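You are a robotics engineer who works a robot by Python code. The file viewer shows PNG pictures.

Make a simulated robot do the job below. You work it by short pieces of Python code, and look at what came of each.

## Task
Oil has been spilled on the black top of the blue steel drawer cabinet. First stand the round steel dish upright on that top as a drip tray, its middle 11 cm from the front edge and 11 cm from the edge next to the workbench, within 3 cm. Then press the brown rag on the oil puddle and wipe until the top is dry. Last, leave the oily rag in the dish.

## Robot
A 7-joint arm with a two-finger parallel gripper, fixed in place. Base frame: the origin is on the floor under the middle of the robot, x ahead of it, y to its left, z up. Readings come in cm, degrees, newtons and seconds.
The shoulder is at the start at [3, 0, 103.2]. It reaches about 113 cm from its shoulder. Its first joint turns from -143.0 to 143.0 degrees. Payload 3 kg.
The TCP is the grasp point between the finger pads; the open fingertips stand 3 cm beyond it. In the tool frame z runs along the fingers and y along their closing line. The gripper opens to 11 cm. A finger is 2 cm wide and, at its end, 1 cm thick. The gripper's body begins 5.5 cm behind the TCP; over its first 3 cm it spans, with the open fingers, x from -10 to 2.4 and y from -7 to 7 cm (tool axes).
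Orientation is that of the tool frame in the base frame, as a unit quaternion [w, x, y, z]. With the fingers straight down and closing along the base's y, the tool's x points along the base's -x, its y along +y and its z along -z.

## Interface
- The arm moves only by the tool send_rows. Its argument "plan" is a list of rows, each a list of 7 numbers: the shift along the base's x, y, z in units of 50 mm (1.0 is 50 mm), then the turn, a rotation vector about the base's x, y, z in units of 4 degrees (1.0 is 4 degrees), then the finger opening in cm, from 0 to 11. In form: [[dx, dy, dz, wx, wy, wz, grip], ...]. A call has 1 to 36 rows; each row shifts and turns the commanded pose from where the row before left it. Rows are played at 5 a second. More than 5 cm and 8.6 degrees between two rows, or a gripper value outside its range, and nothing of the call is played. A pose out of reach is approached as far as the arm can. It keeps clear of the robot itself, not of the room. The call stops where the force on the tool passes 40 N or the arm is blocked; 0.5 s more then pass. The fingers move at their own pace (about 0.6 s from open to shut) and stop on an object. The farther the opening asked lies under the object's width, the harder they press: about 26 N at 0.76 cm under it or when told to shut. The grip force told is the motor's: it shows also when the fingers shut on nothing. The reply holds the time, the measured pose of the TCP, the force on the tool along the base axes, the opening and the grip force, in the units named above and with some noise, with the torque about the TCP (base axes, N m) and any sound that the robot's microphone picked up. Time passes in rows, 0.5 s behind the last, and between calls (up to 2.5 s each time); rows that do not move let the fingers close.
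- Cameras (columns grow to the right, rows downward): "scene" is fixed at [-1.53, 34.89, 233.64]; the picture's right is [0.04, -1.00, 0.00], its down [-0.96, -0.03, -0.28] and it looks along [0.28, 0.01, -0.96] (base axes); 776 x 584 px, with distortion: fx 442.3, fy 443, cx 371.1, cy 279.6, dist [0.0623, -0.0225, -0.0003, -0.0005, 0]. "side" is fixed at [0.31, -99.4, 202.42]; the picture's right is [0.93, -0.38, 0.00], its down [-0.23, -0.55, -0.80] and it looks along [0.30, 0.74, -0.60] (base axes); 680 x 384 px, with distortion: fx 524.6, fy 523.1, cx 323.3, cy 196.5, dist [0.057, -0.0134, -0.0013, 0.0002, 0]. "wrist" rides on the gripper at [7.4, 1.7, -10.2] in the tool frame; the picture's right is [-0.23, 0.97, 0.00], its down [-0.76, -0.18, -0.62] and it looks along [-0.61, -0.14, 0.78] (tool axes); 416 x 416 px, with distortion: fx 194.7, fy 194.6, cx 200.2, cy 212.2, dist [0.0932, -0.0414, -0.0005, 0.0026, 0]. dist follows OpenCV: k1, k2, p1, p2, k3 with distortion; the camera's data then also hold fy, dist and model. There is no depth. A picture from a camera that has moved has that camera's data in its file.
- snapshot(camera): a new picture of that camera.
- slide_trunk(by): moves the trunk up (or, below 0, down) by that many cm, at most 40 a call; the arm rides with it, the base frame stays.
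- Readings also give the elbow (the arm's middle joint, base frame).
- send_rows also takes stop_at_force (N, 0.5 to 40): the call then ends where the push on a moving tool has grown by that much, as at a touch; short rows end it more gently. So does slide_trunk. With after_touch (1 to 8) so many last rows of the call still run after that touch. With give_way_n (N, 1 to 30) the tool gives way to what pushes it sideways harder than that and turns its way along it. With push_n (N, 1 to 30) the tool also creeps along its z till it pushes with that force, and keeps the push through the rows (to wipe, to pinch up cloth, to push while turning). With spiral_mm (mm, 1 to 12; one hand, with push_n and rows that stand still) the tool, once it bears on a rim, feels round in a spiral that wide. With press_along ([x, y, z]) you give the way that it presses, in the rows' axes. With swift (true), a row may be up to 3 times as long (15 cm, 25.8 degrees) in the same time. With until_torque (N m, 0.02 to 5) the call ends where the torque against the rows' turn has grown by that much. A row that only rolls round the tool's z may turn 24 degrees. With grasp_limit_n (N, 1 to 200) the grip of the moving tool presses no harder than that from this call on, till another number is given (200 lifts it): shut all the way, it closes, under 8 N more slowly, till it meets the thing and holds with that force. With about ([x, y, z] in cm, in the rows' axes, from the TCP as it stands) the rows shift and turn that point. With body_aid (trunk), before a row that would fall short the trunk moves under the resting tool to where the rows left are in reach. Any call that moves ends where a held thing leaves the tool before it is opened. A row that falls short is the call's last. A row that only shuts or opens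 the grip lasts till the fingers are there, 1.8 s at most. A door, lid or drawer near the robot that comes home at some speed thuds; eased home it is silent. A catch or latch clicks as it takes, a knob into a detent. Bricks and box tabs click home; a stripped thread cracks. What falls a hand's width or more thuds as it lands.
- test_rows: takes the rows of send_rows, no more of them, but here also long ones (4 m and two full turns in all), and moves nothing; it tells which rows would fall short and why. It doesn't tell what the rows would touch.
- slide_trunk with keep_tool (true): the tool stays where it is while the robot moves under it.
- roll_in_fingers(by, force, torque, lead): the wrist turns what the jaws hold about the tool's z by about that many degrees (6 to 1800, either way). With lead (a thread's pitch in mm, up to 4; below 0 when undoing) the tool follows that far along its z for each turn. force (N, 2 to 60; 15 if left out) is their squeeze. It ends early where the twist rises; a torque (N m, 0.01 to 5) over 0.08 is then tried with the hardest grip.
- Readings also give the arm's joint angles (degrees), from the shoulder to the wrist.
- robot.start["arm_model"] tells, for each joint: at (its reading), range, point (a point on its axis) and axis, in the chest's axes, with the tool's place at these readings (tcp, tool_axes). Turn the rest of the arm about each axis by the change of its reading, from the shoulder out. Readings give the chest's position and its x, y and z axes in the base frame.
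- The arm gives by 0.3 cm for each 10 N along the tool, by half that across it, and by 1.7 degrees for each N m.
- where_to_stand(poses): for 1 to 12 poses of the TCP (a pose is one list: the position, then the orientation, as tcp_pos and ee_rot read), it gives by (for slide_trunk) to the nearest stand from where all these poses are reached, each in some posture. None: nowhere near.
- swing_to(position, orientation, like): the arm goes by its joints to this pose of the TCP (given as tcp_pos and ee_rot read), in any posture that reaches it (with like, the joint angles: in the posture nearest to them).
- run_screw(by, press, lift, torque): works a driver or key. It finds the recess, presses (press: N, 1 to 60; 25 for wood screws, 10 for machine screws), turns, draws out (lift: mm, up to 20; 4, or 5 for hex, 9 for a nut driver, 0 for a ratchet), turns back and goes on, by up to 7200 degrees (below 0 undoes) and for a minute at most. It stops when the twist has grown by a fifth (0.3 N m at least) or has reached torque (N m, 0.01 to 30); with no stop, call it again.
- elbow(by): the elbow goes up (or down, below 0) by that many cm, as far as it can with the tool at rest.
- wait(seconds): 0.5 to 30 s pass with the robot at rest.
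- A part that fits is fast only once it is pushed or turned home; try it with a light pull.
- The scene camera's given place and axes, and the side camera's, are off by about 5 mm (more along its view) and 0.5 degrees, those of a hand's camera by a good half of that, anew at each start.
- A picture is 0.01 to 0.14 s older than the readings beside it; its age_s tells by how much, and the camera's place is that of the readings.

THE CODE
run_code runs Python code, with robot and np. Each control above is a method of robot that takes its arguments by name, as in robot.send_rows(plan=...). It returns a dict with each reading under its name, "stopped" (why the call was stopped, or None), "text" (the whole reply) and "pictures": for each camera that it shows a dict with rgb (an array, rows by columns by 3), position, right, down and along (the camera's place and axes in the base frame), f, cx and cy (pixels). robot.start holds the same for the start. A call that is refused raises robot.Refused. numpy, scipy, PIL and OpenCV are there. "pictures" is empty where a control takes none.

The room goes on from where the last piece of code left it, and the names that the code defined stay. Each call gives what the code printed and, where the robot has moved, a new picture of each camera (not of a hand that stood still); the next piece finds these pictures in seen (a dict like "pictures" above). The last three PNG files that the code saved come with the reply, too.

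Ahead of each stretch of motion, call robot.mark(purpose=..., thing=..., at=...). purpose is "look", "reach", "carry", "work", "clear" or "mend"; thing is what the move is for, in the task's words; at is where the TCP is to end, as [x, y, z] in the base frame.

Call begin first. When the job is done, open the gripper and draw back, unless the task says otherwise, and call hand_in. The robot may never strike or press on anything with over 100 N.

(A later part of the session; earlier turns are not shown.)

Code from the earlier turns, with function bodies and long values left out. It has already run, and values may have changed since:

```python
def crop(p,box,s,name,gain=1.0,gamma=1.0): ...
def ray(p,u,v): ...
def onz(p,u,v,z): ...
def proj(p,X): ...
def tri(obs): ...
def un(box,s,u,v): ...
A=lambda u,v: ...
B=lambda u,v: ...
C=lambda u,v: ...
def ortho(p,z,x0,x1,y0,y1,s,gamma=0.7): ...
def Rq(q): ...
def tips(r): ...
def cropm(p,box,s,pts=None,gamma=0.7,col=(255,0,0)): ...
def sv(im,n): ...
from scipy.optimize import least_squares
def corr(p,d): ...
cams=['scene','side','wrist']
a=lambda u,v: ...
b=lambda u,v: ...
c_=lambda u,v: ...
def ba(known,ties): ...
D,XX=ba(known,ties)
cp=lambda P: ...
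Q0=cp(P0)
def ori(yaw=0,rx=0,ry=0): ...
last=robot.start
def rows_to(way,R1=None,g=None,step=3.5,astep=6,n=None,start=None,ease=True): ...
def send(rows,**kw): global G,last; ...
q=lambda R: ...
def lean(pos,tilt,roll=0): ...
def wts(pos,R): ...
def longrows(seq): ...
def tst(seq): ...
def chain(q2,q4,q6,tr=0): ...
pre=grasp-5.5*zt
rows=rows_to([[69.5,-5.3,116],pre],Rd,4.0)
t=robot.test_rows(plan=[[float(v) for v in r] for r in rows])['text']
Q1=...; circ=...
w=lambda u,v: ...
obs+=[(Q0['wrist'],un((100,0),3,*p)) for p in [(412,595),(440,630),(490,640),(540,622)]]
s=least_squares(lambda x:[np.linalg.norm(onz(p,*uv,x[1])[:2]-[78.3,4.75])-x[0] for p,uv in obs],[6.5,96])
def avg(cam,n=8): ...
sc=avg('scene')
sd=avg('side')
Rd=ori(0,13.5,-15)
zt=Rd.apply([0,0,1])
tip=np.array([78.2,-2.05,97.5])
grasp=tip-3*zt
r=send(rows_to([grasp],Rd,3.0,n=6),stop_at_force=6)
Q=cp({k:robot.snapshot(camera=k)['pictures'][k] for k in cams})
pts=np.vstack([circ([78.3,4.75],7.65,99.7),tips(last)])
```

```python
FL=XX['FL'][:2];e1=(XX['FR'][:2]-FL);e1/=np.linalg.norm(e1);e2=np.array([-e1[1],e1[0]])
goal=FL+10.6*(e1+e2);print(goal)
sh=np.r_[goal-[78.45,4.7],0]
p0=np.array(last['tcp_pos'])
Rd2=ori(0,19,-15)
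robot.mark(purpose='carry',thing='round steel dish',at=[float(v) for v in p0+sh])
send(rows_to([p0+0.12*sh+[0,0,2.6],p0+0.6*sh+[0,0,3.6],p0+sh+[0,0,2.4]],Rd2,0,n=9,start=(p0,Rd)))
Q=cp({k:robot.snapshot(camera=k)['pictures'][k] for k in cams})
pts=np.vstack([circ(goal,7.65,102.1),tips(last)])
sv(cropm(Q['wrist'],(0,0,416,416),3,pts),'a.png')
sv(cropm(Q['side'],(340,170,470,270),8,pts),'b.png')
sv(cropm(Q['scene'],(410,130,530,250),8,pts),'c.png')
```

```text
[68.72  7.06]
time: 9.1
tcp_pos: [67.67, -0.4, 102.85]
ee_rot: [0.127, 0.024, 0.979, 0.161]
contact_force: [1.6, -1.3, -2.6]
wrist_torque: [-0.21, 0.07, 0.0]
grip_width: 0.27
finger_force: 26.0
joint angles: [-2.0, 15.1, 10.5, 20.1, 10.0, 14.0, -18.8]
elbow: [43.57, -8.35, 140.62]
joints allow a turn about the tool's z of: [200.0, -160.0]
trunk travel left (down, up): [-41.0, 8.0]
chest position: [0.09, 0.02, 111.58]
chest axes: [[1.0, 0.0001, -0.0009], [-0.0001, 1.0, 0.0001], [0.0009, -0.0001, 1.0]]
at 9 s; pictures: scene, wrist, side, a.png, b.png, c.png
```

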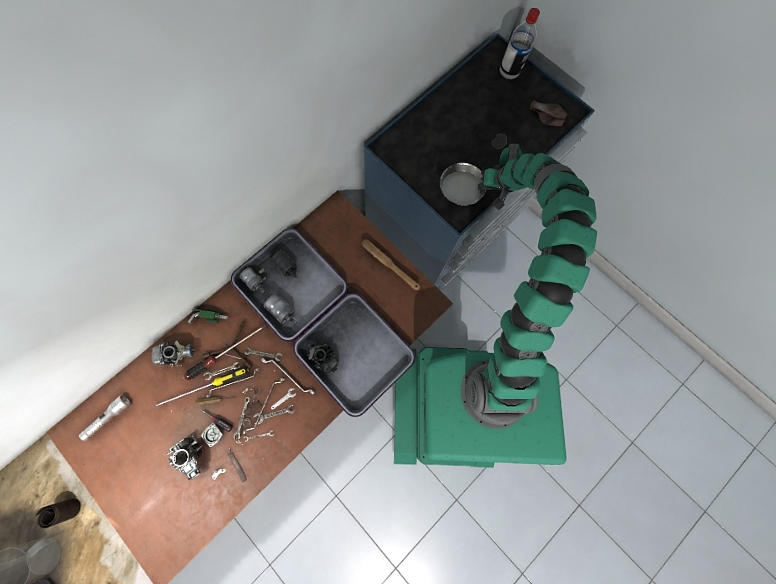

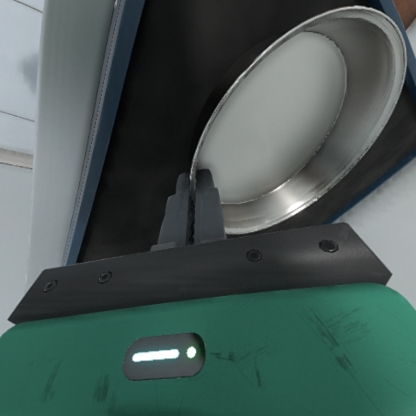

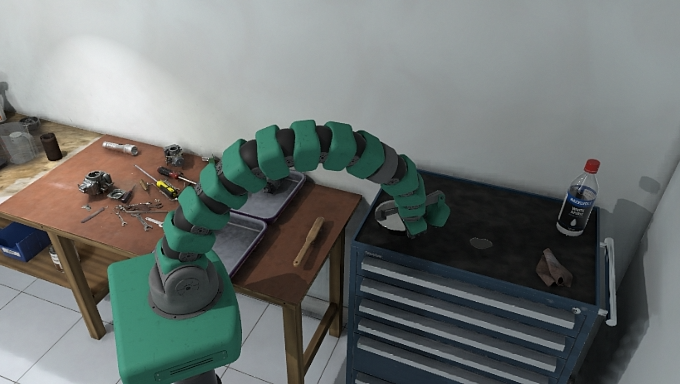

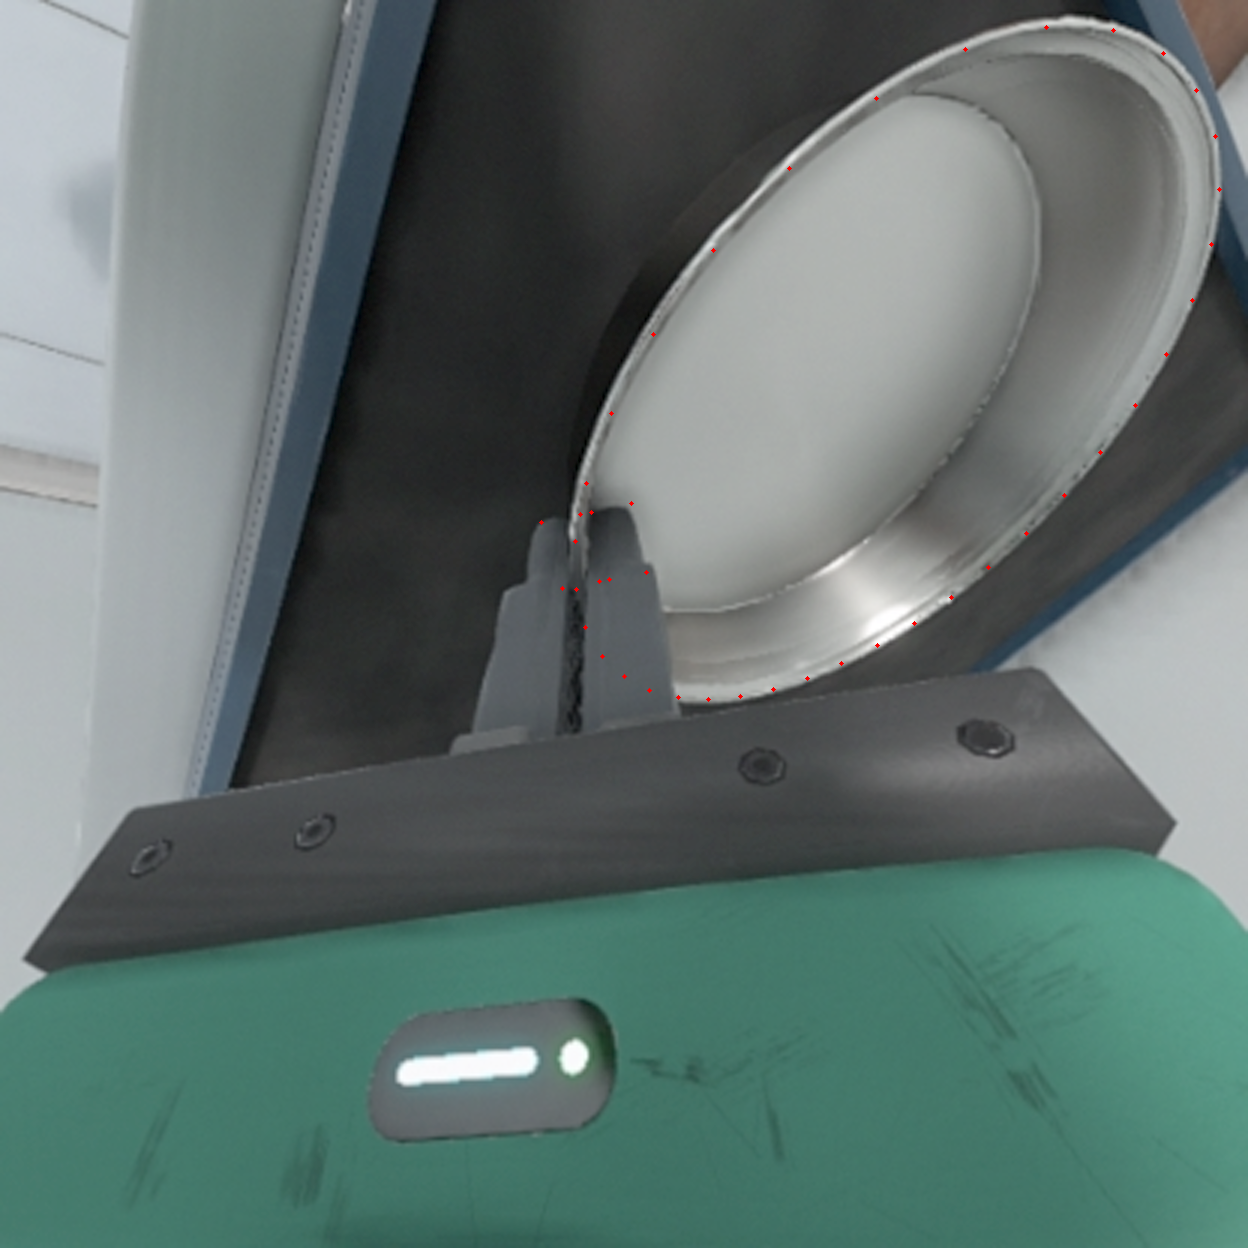

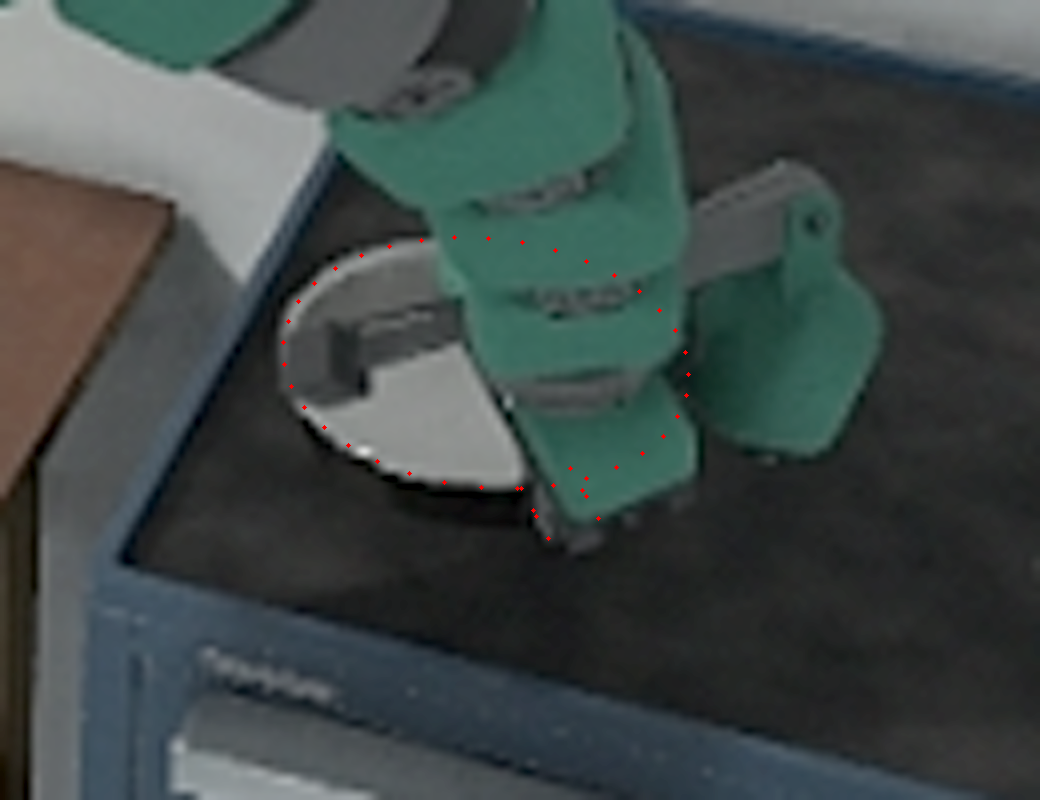

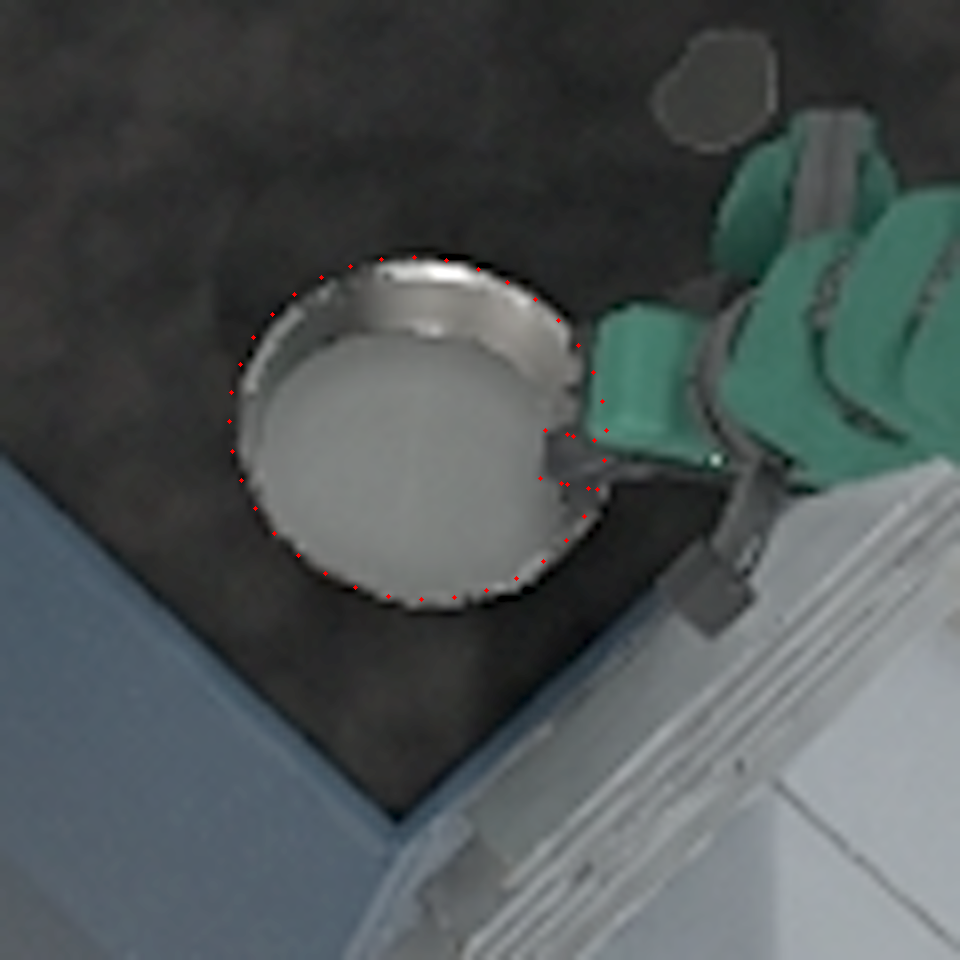

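```python
send([[0,0,-0.09,0,0,0,0]]*4+[[0,0,-0.05,0,0,0,0]]*5,stop_at_force=3)
sc=avg('scene');sd=avg('side');sc1,sd1=sc,sd
sv(cropm(sc,(520,90,580,140),16,gamma=0.55),'b.png')
sv(cropm(sd,(525,240,585,295),16,gamma=0.55),'c.png')
sv(np.hstack([ortho(p,97,88,112,-37,-13,30) for p in (sc,sd)]),'a.png')
```

```text
time: 10.4
tcp_pos: [67.74, -0.39, 101.82]
ee_rot: [0.127, 0.023, 0.978, 0.166]
contact_force: [0.1, 0.7, 0.1]
wrist_torque: [-0.05, -0.01, 0.04]
grip_width: 0.22
finger_force: 25.6
joint angles: [-2.4, 15.4, 11.3, 20.2, 10.1, 13.8, -19.9]
elbow: [43.75, -8.41, 139.53]
joints allow a turn about the tool's z of: [200.0, -160.0]
trunk travel left (down, up): [-41.0, 8.0]
chest position: [0.08, 0.03, 111.58]
chest axes: [[1.0, 0.0, -0.0008], [0.0, 1.0, 0.0], [0.0008, 0.0, 1.0]]
stopped in row 4: the force on the tool changed by as much as was asked; the commanded pose now lies on the row's line, as far along as the tool got
at 10 s; pictures: scene, wrist, side, b.png, c.png, a.png
```

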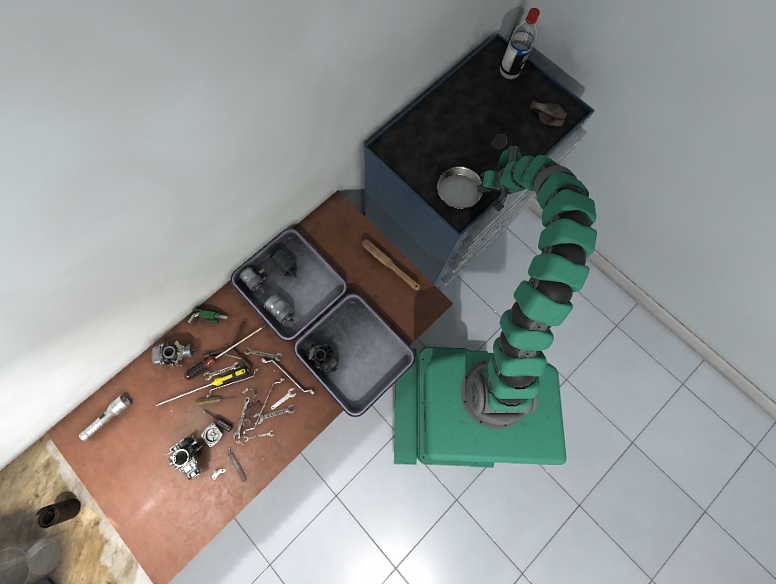

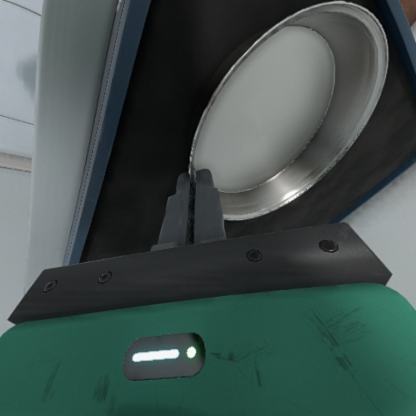

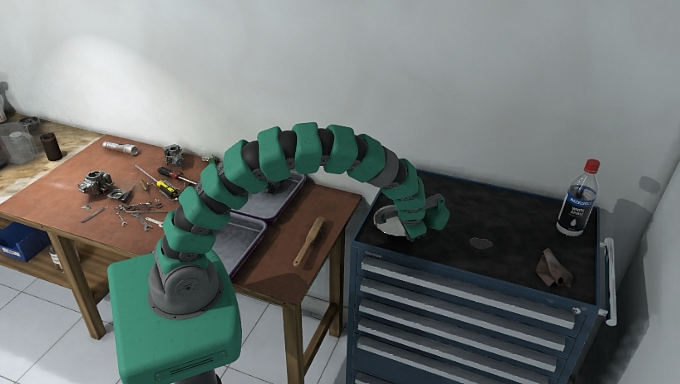

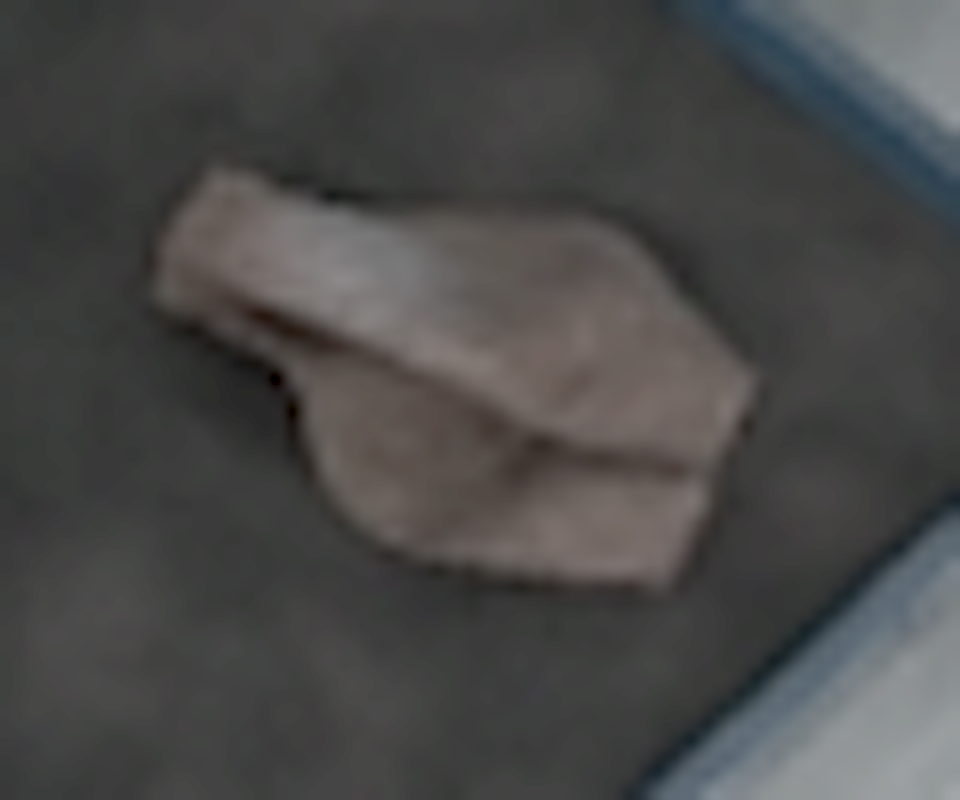

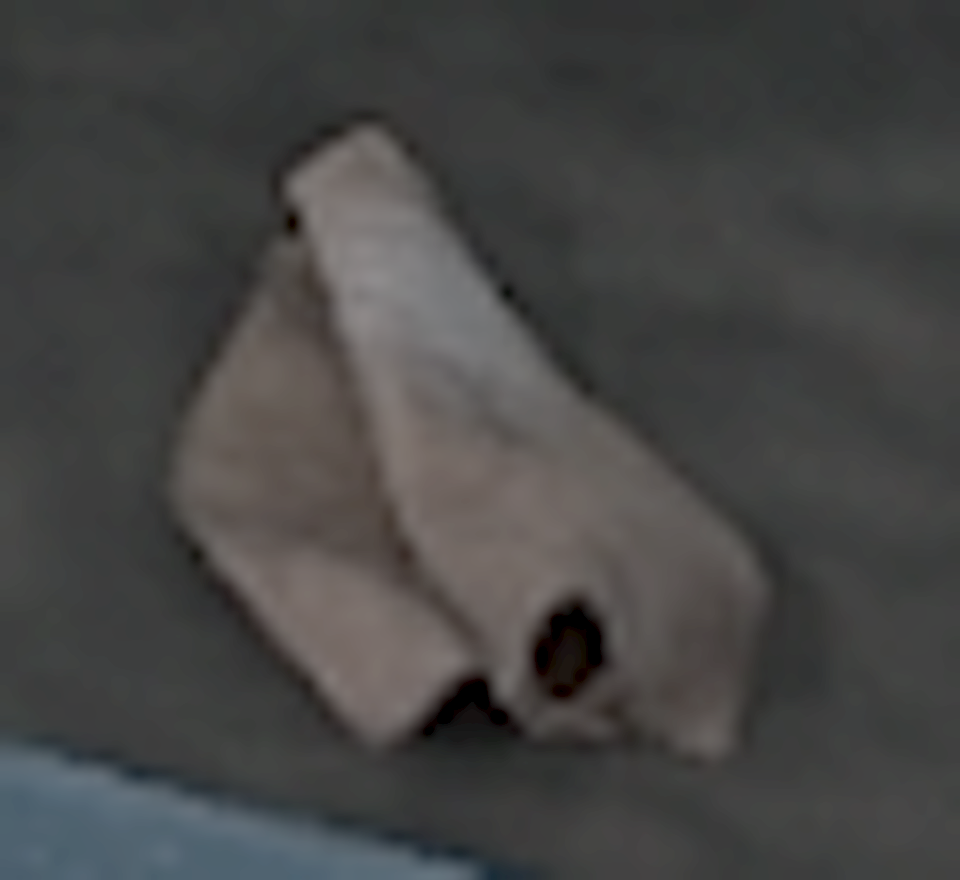

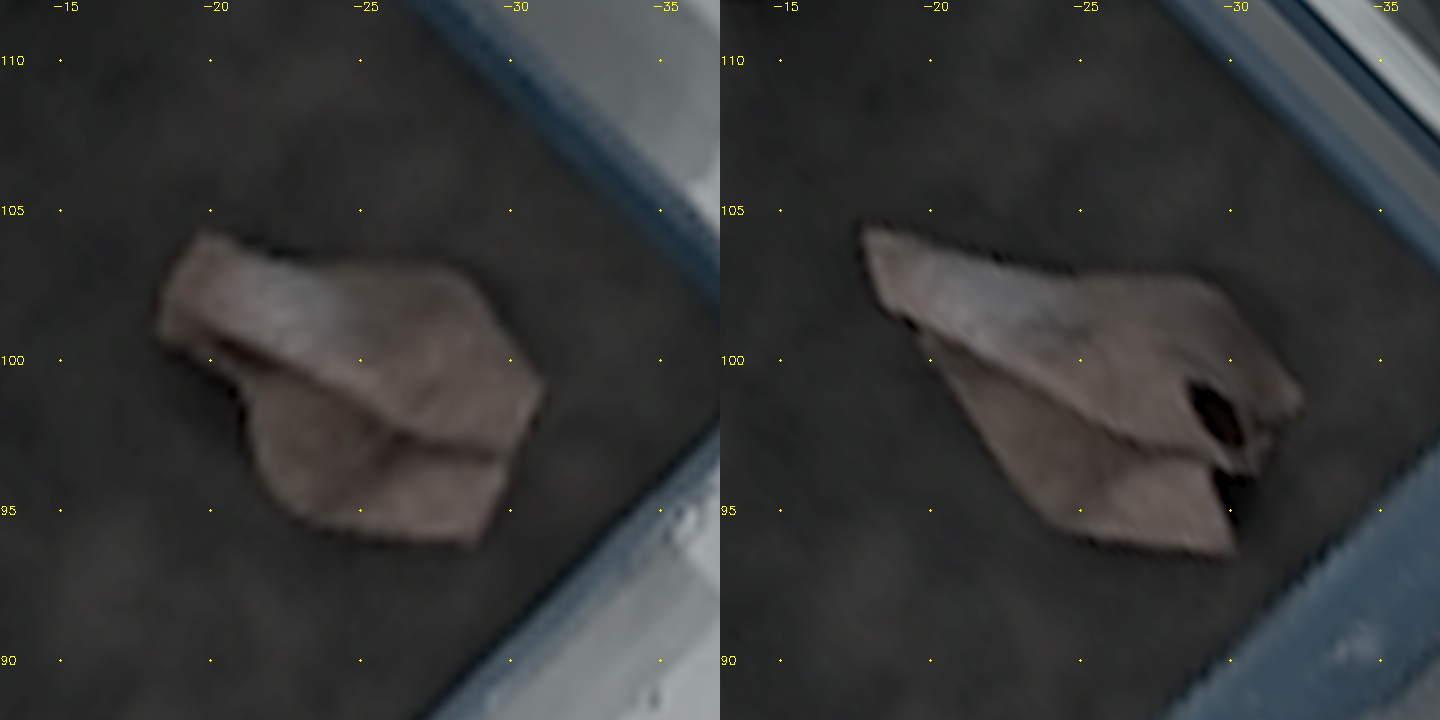

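```python
wr=avg('wrist',3)
Q=dict(scene=sc,side=sd,wrist=wr)
pts=np.vstack([circ([68.2,7.3],7.7,99.7),tips(last)])
sv(cropm(Q['wrist'],(0,0,416,416),3,pts),'a.png')
sv(cropm(Q['side'],(340,170,470,270),8,pts),'b.png')
sv(cropm(Q['scene'],(410,130,530,250),8,pts),'c.png')
```

```text
at 10 s; pictures: a.png, b.png, c.png
```

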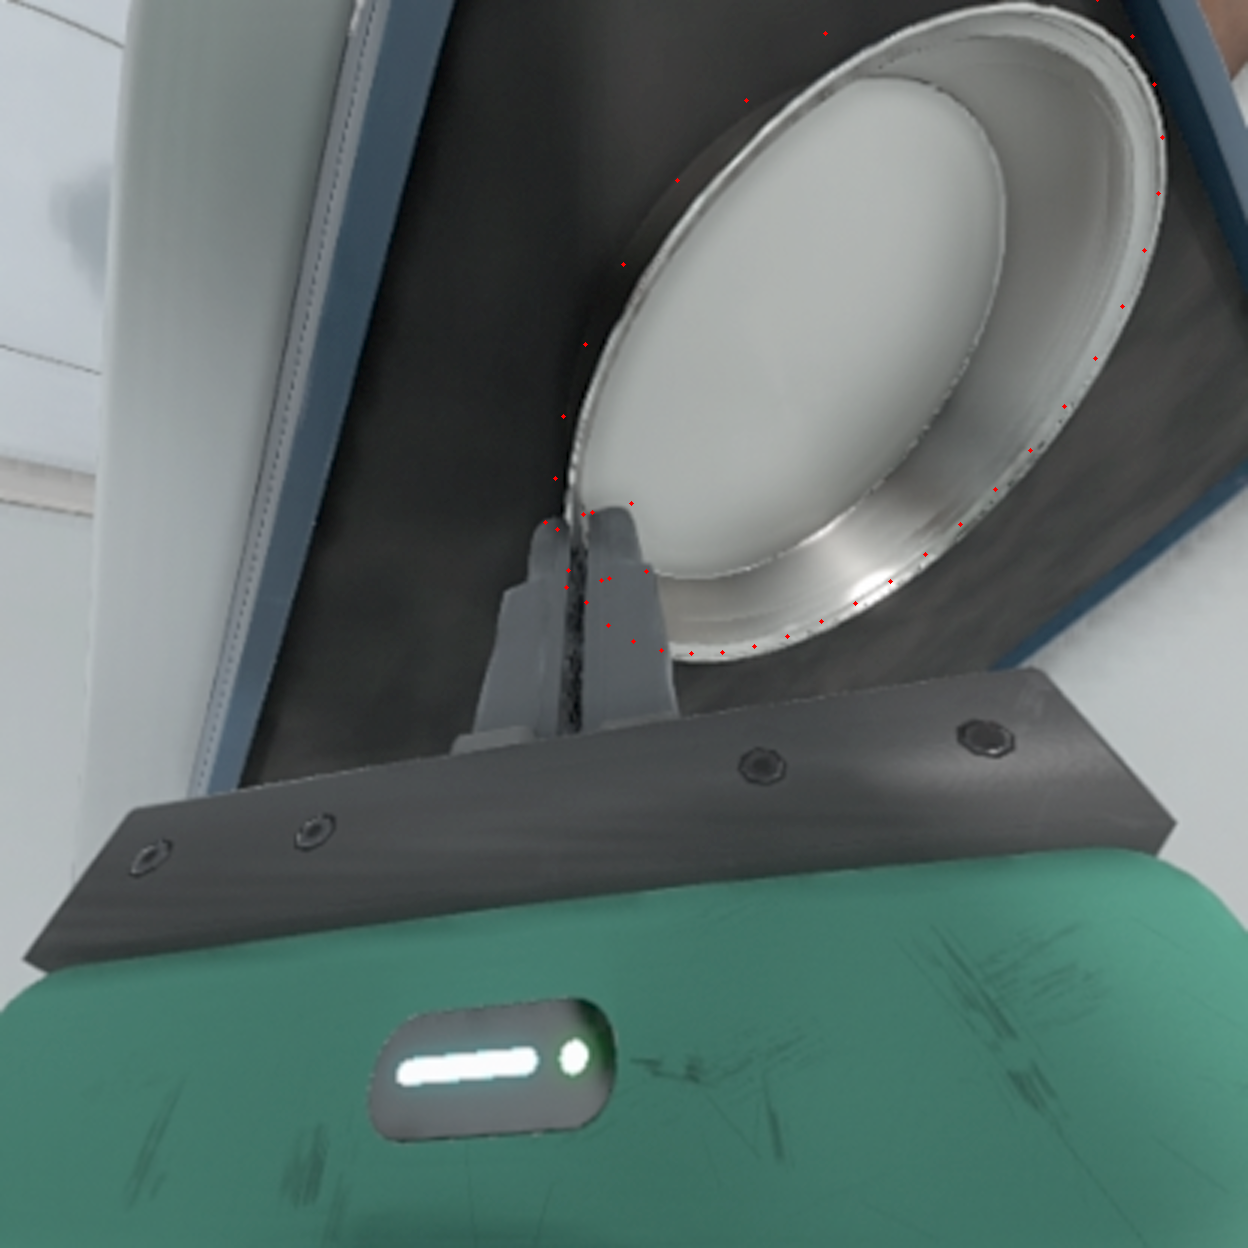

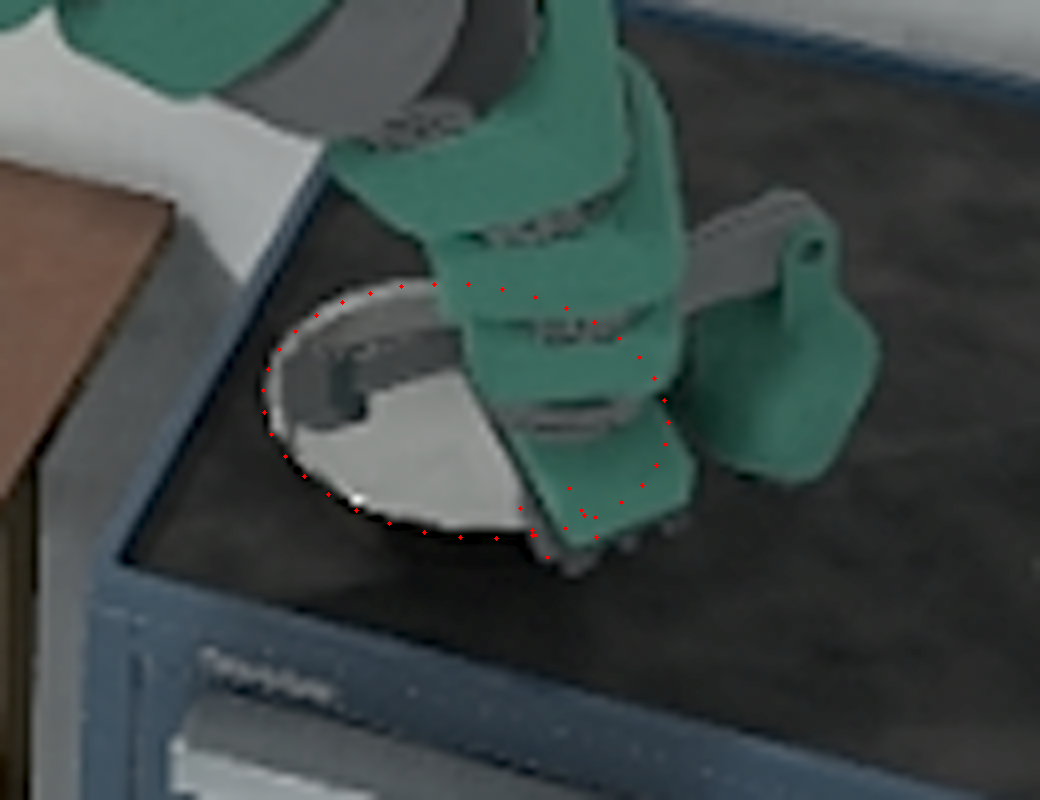

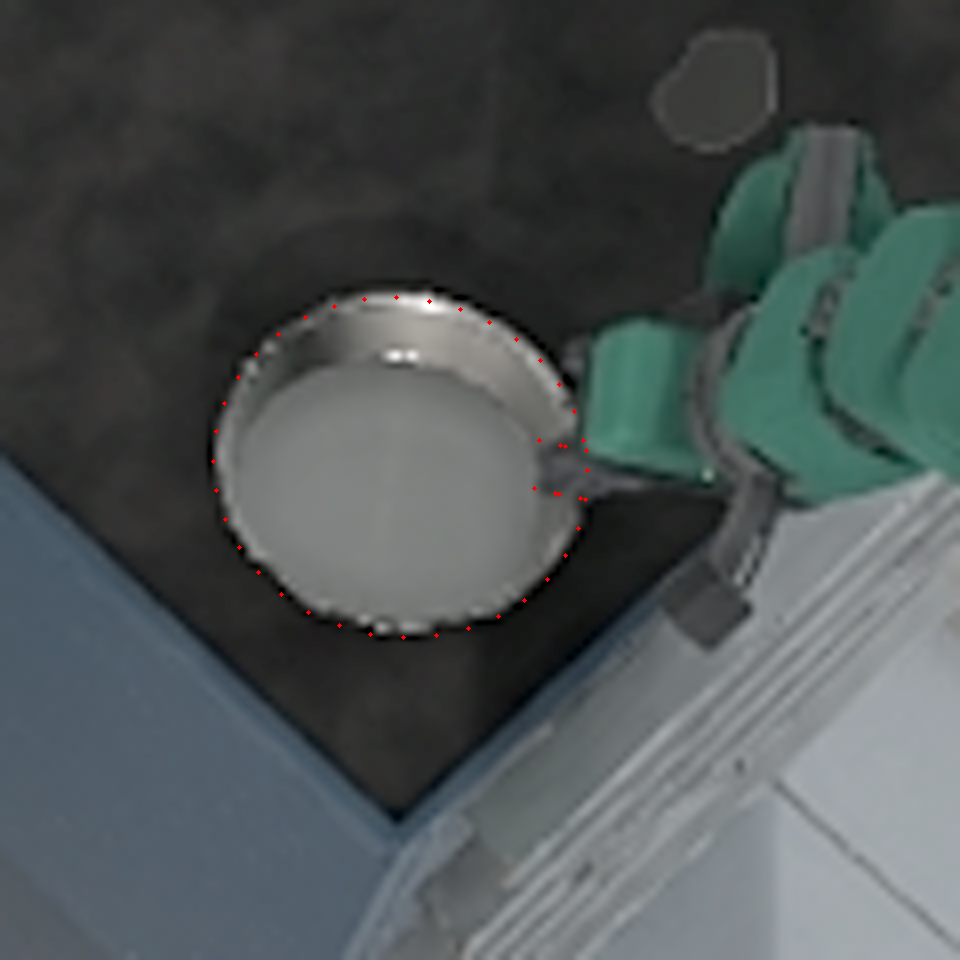

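```python
obs=[(wr,w(*p)) for p in [(570,470),(583,395),(620,315),(690,202),(780,106),(880,38),(1000,4),(1100,27),(1155,90),(1166,180),(1140,290),(1090,390),(1010,490),(900,590),(800,648),(720,662)]]
obs+=[(sc,un((410,130),8,*p)) for p in [(400,291),(213,450),(400,633),(270,338),(270,577),(540,585),(530,345)]]
obs+=[(sd,un((340,170),8,*p)) for p in [(265,390),(420,279),(450,528),(320,477),(310,317)]]
def fitrim(obs,x0):
    def f(x):
        n=np.array([x[3],x[4],1]);out=[]
        for p,uv in obs:
            o,d=ray(p,*uv);X=o+d*((x[:3]-o)@n)/(d@n);out.append(np.linalg.norm(X-x[:3])-7.7)
        return out
    s=least_squares(f,[*x0,0,0]);return s.x[:3],np.degrees(s.x[3:]),np.abs(s.fun).max()
c,tl,e=fitrim(obs,[68.7,7.3,99.7]);print(c,tl,e,(c[:2]-FL)@e1,(c[:2]-FL)@e2)
S=lambda u,v:(sc1,*un((520,90),16,u,v));E=lambda u,v:(sd1,*un((525,240),16,u,v))
for n,o in dict(nr=[S(665,585),E(378,742)],fr=[S(755,378),E(720,755)],far=[S(600,215),E(762,580)],tip=[S(225,170),E(370,125)],tip2=[S(165,250),E(288,185)],nl=[S(380,535),E(175,495)],crest=[S(705,490),E(475,665)],roll=[S(750,385),E(585,570)],mid=[S(520,410),E(420,530)]).items():
    X,e=tri(o);print(n,X,e,round(np.hypot(X[0]-3,X[1]),1))
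for t in (45,50,53,56,60):
    R=lean([97,-25.5,0],t);z=R.apply([0,0,1]);u=np.array([z[0],z[1],0]);u/=np.linalg.norm(u)
    lo,hi=90,104
    for i in range(6):
        m=(lo+hi)/2
        tipp=np.array([3,0,95.8+np.sin(np.radians(t))])+m*u;tcp=tipp-3*z
        ok=tst([(np.array(last['tcp_pos'])+[0,-2,6],Rd2),(tcp-8*z+[0,0,2],R),(tcp,R)]).startswith('every')
        lo,hi=(m,hi) if ok else (lo,m)
    print(t,lo)
```

```text
[ 68.42   7.33 100.01] [-0.72  0.49] 0.20560094908163062 10.198977576915732 10.5762027505396
nr [ 94.72 -29.32  95.88] [0.01, 0.01] 96.3
fr [ 99.93 -31.65  95.81] [0.05, 0.05] 102.0
far [103.93 -28.55  95.68] [0.21, 0.21] 104.9
tip [102.66 -19.16  98.82] [0.1, 0.1] 101.5
tip2 [102.   -18.47  96.99] [0.12, 0.12] 100.7
nl [ 95.78 -23.22  95.82] [0.1, 0.1] 95.6
crest [ 95.98 -29.6   97.5 ] [0.03, 0.03] 97.6
roll [ 97.31 -29.86  99.43] [0.13, 0.13] 98.9
mid [ 98.35 -26.08  96.65] [0.11, 0.11] 98.9
45 96.34375
50 97.875
53 98.75
56 99.40625
60 100.28125
at 10 s; pictures: scene, wrist, side
```

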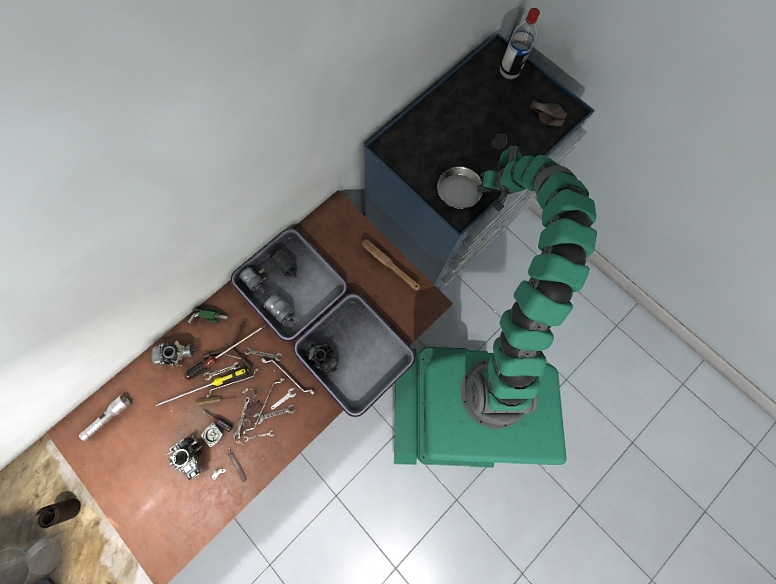

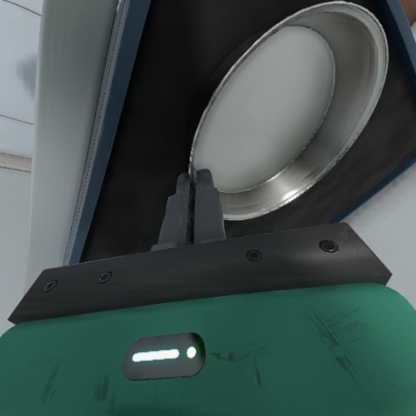

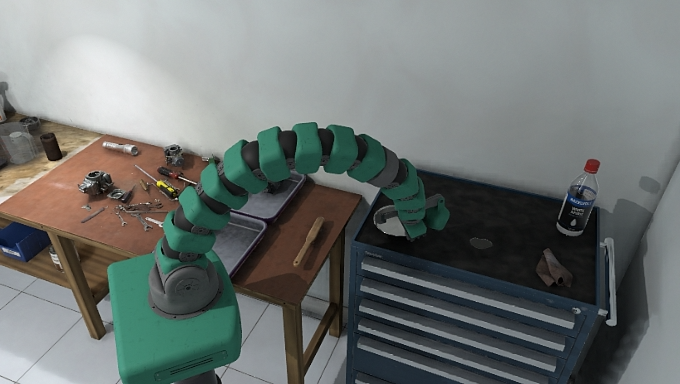

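```python
az=np.radians(-15.25);ur=np.array([np.cos(az),np.sin(az),0]);ut=np.array([-np.sin(az),np.cos(az),0])
def rtz(r,t,z): return np.array([3,0,z])+r*ur+t*ut
Rg=lean(rtz(98,0,0),52);zg=Rg.apply([0,0,1])
preg=rtz(94.5,0,102.3)-3*zg
p0=np.array(last['tcp_pos']);z0=Rq(last['ee_rot']).apply([0,0,1])
up=p0-4.0*z0
rowsA=[[0,0,0,0,0,0,3.0]]+[[*(-z0*d/5),0,0,0,3.0] for d in (0.8,1.4,1.8)]
G=3.0
rowsB=rows_to([[72,-7,109],[83,-18,108.5],preg],Rg,11,start=(up,Rq(last['ee_rot'])))
t=robot.test_rows(plan=[[float(v) for v in r] for r in rowsA+rowsB])['text'];print(t,len(rowsB))
if t.startswith('every'):
    robot.mark(purpose='clear',thing='round steel dish',at=[float(v) for v in up])
    send(rowsA)
    if last['stopped'] is None:
        robot.mark(purpose='reach',thing='brown rag',at=[float(v) for v in rtz(98.2,0,96.6)-3*zg])
        send(rows_to([[72,-7,109],[83,-18,108.5],preg],Rg,11))
    Q2={k:avg(k,4) for k in cams};r2=last
    sv(cropm(Q2['wrist'],(0,0,416,300),3,tips(last),gamma=0.6),'a.png')
    sv(cropm(Q2['side'],(460,190,620,320),7,np.vstack([tips(last),Q2['wrist']['position']])),'b.png')
    sv(cropm(Q2['scene'],(420,70,620,240),6,tips(last)),'c.png')
```

```text
every row is in reach 14
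time: 12.8
tcp_pos: [66.74, -1.59, 105.25]
ee_rot: [0.126, 0.023, 0.978, 0.165]
contact_force: [-0.1, 0.5, -0.5]
wrist_torque: [-0.02, 0.02, 0.01]
grip_width: 3.01
finger_force: 0.0
joint angles: [-0.5, 14.1, 10.7, 20.3, 9.1, 15.0, -18.7]
elbow: [42.25, -9.27, 142.21]
joints allow a turn about the tool's z of: [200.0, -160.0]
trunk travel left (down, up): [-41.0, 8.0]
chest position: [0.07, 0.03, 111.58]
chest axes: [[1.0, 0.0, -0.0008], [0.0, 1.0, 0.0], [0.0008, 0.0, 1.0]]
time: 16.0
tcp_pos: [91.82, -24.41, 104.44]
ee_rot: [0.434, 0.118, 0.891, -0.058]
contact_force: [-0.3, 0.4, -0.7]
wrist_torque: [-0.02, 0.0, 0.01]
grip_width: 11.0
finger_force: 0.2
joint angles: [3.5, 25.8, 8.5, 6.9, 3.9, 7.6, -9.6]
elbow: [52.36, -12.41, 126.66]
joints allow a turn about the tool's z of: [190.0, -190.0]
trunk travel left (down, up): [-41.0, 8.0]
chest position: [0.07, 0.03, 111.58]
chest axes: [[1.0, -0.0001, -0.0007], [0.0001, 1.0, 0.0], [0.0007, 0.0, 1.0]]
at 16 s; pictures: scene, wrist, side, a.png, b.png, c.png
```

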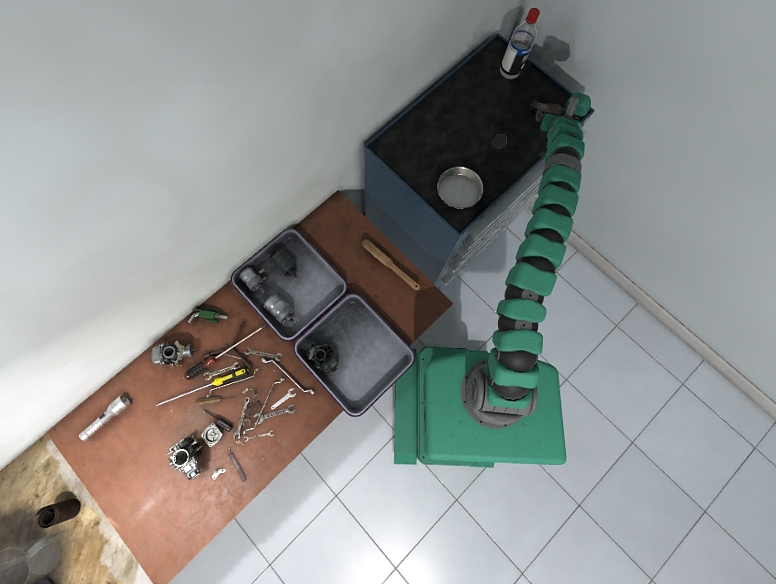

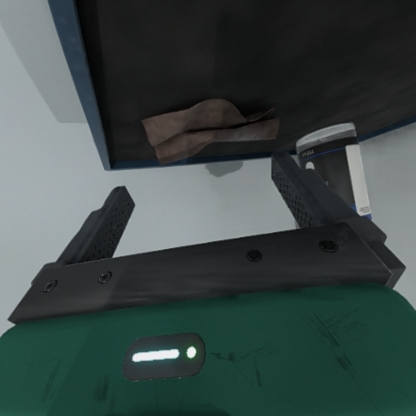

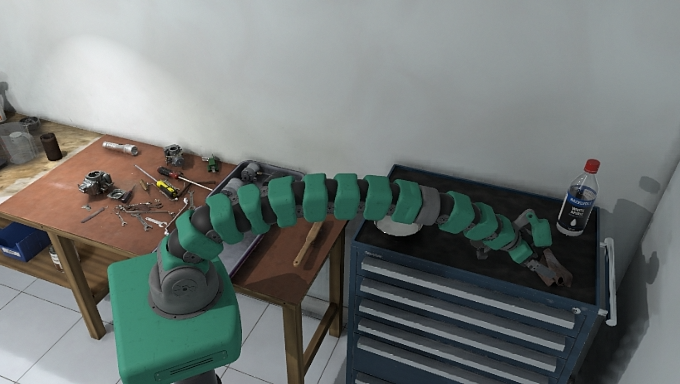

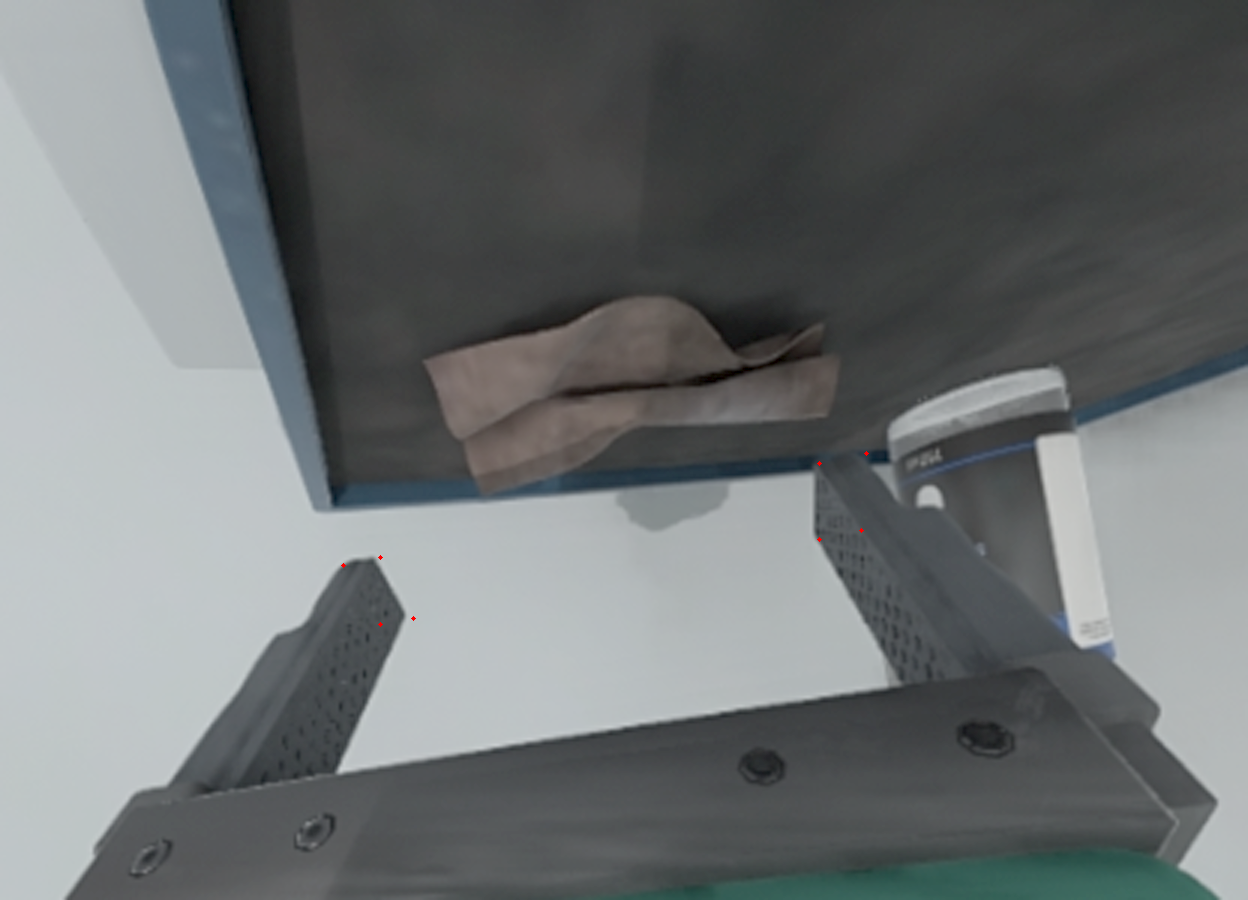

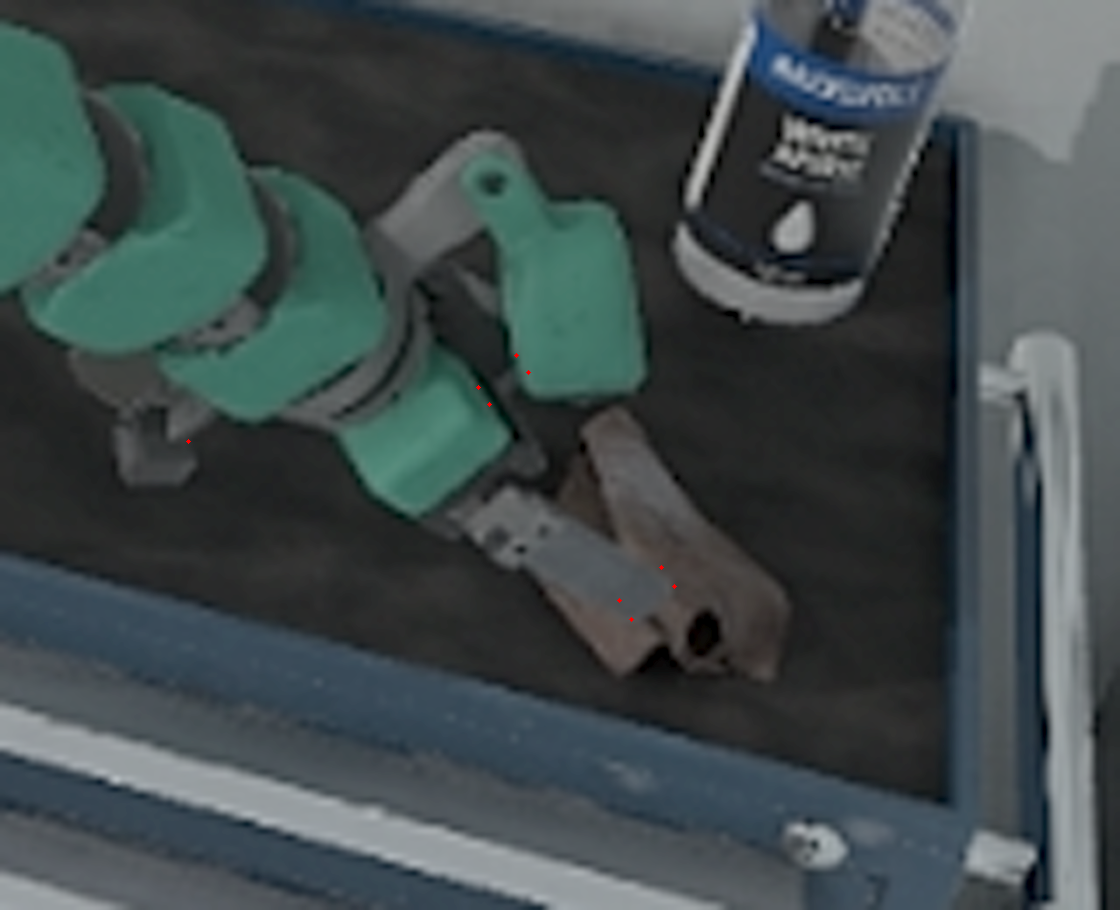

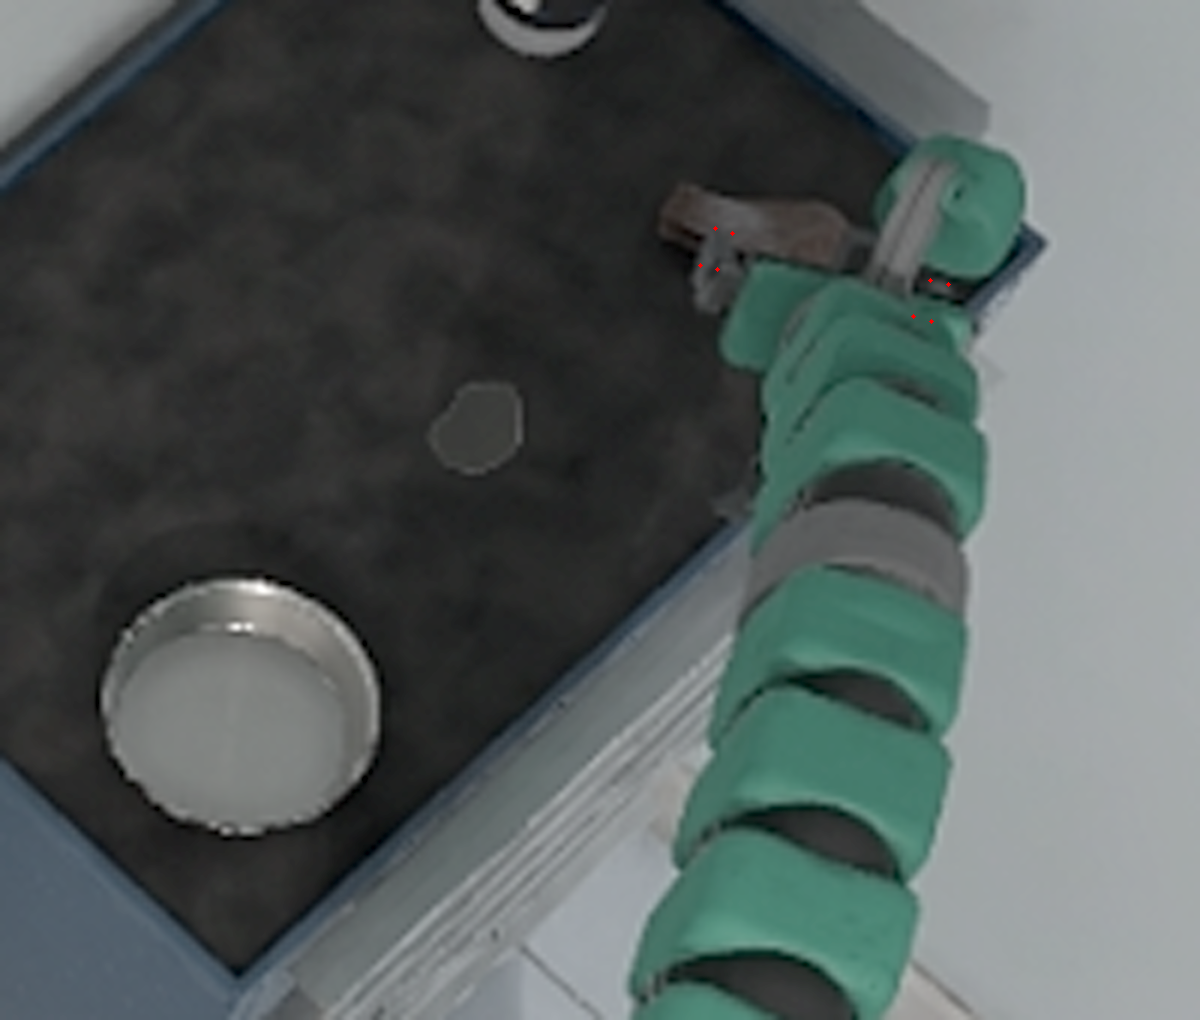

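```python
W2=lambda u,v:(Q2['wrist'],*w(u,v))
def torz(X): d=np.array(X)-[3,0,0];return np.array([d@ur,d@ut,d[2]])
for n,o in dict(nr=[S(665,585),E(378,742),W2(424,361)],tip=[S(225,170),E(370,125),W2(828,416)],tip2=[S(165,250),E(288,185),W2(838,357)],lc=[S(155,298),W2(823,323)],notch=[S(297,385),W2(748,360)],nl=[S(380,535),E(175,495),W2(660,297)],crest=[S(705,490),E(475,665),W2(462,438)],roll=[S(750,385),E(585,570),W2(485,493)]).items():
    X,e=tri(o);print(n,X,e,torz(X))
for z in (96,96.4,96.8,97.2):
    f=lambda o:round(float((onz(*o,z)[:2]-FL)@e2),2)
    print(z,'inner',[f(o) for o in [W2(222,0),W2(330,505),(wr,*w(455,0)),(wr,*w(240,790)),C(135,752),C(540,140)]],'outer',[f(o) for o in [W2(145,0),W2(315,508),(wr,*w(390,0)),(wr,*w(205,790))]])
sv(cropm(Q2['wrist'],(120,70,300,190),7,gamma=0.5)[::-1,::-1].copy(),'a.png')
```

```text
nr [ 94.6  -29.38  96.04] [0.13, 0.03, 0.11] [96.1  -4.25 96.04]
tip [102.69 -19.16  98.75] [0.12, 0.09, 0.05] [101.22   7.73  98.75]
tip2 [101.95 -18.53  97.1 ] [0.12, 0.15, 0.11] [100.34   8.15  97.1 ]
lc [101.81 -18.79  95.92] [0.14, 0.14] [100.28   7.86  95.92]
notch [ 98.33 -20.99  97.64] [0.05, 0.05] [97.5   4.83 97.64]
nl [ 95.82 -23.05  96.01] [0.14, 0.32, 0.42] [95.62  2.18 96.01]
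crest [ 95.88 -29.6   97.75] [0.14, 0.12, 0.18] [97.4  -4.13 97.75]
roll [ 97.29 -29.89  99.39] [0.11, 0.17, 0.09] [98.83 -4.04 99.39]
96 inner [-0.25, -0.36, 0.07, 0.19, 0.1, 0.02] outer [-1.16, -1.05, -0.82, -0.83]
96.4 inner [-0.24, -0.34, -0.01, 0.1, 0.0, -0.08] outer [-1.1, -1.01, -0.88, -0.89]
96.8 inner [-0.23, -0.33, -0.1, 0.01, -0.1, -0.18] outer [-1.05, -0.96, -0.94, -0.95]
97.2 inner [-0.22, -0.31, -0.19, -0.08, -0.2, -0.29] outer [-1.0, -0.91, -1.0, -1.01]
at 16 s; pictures: a.png
```

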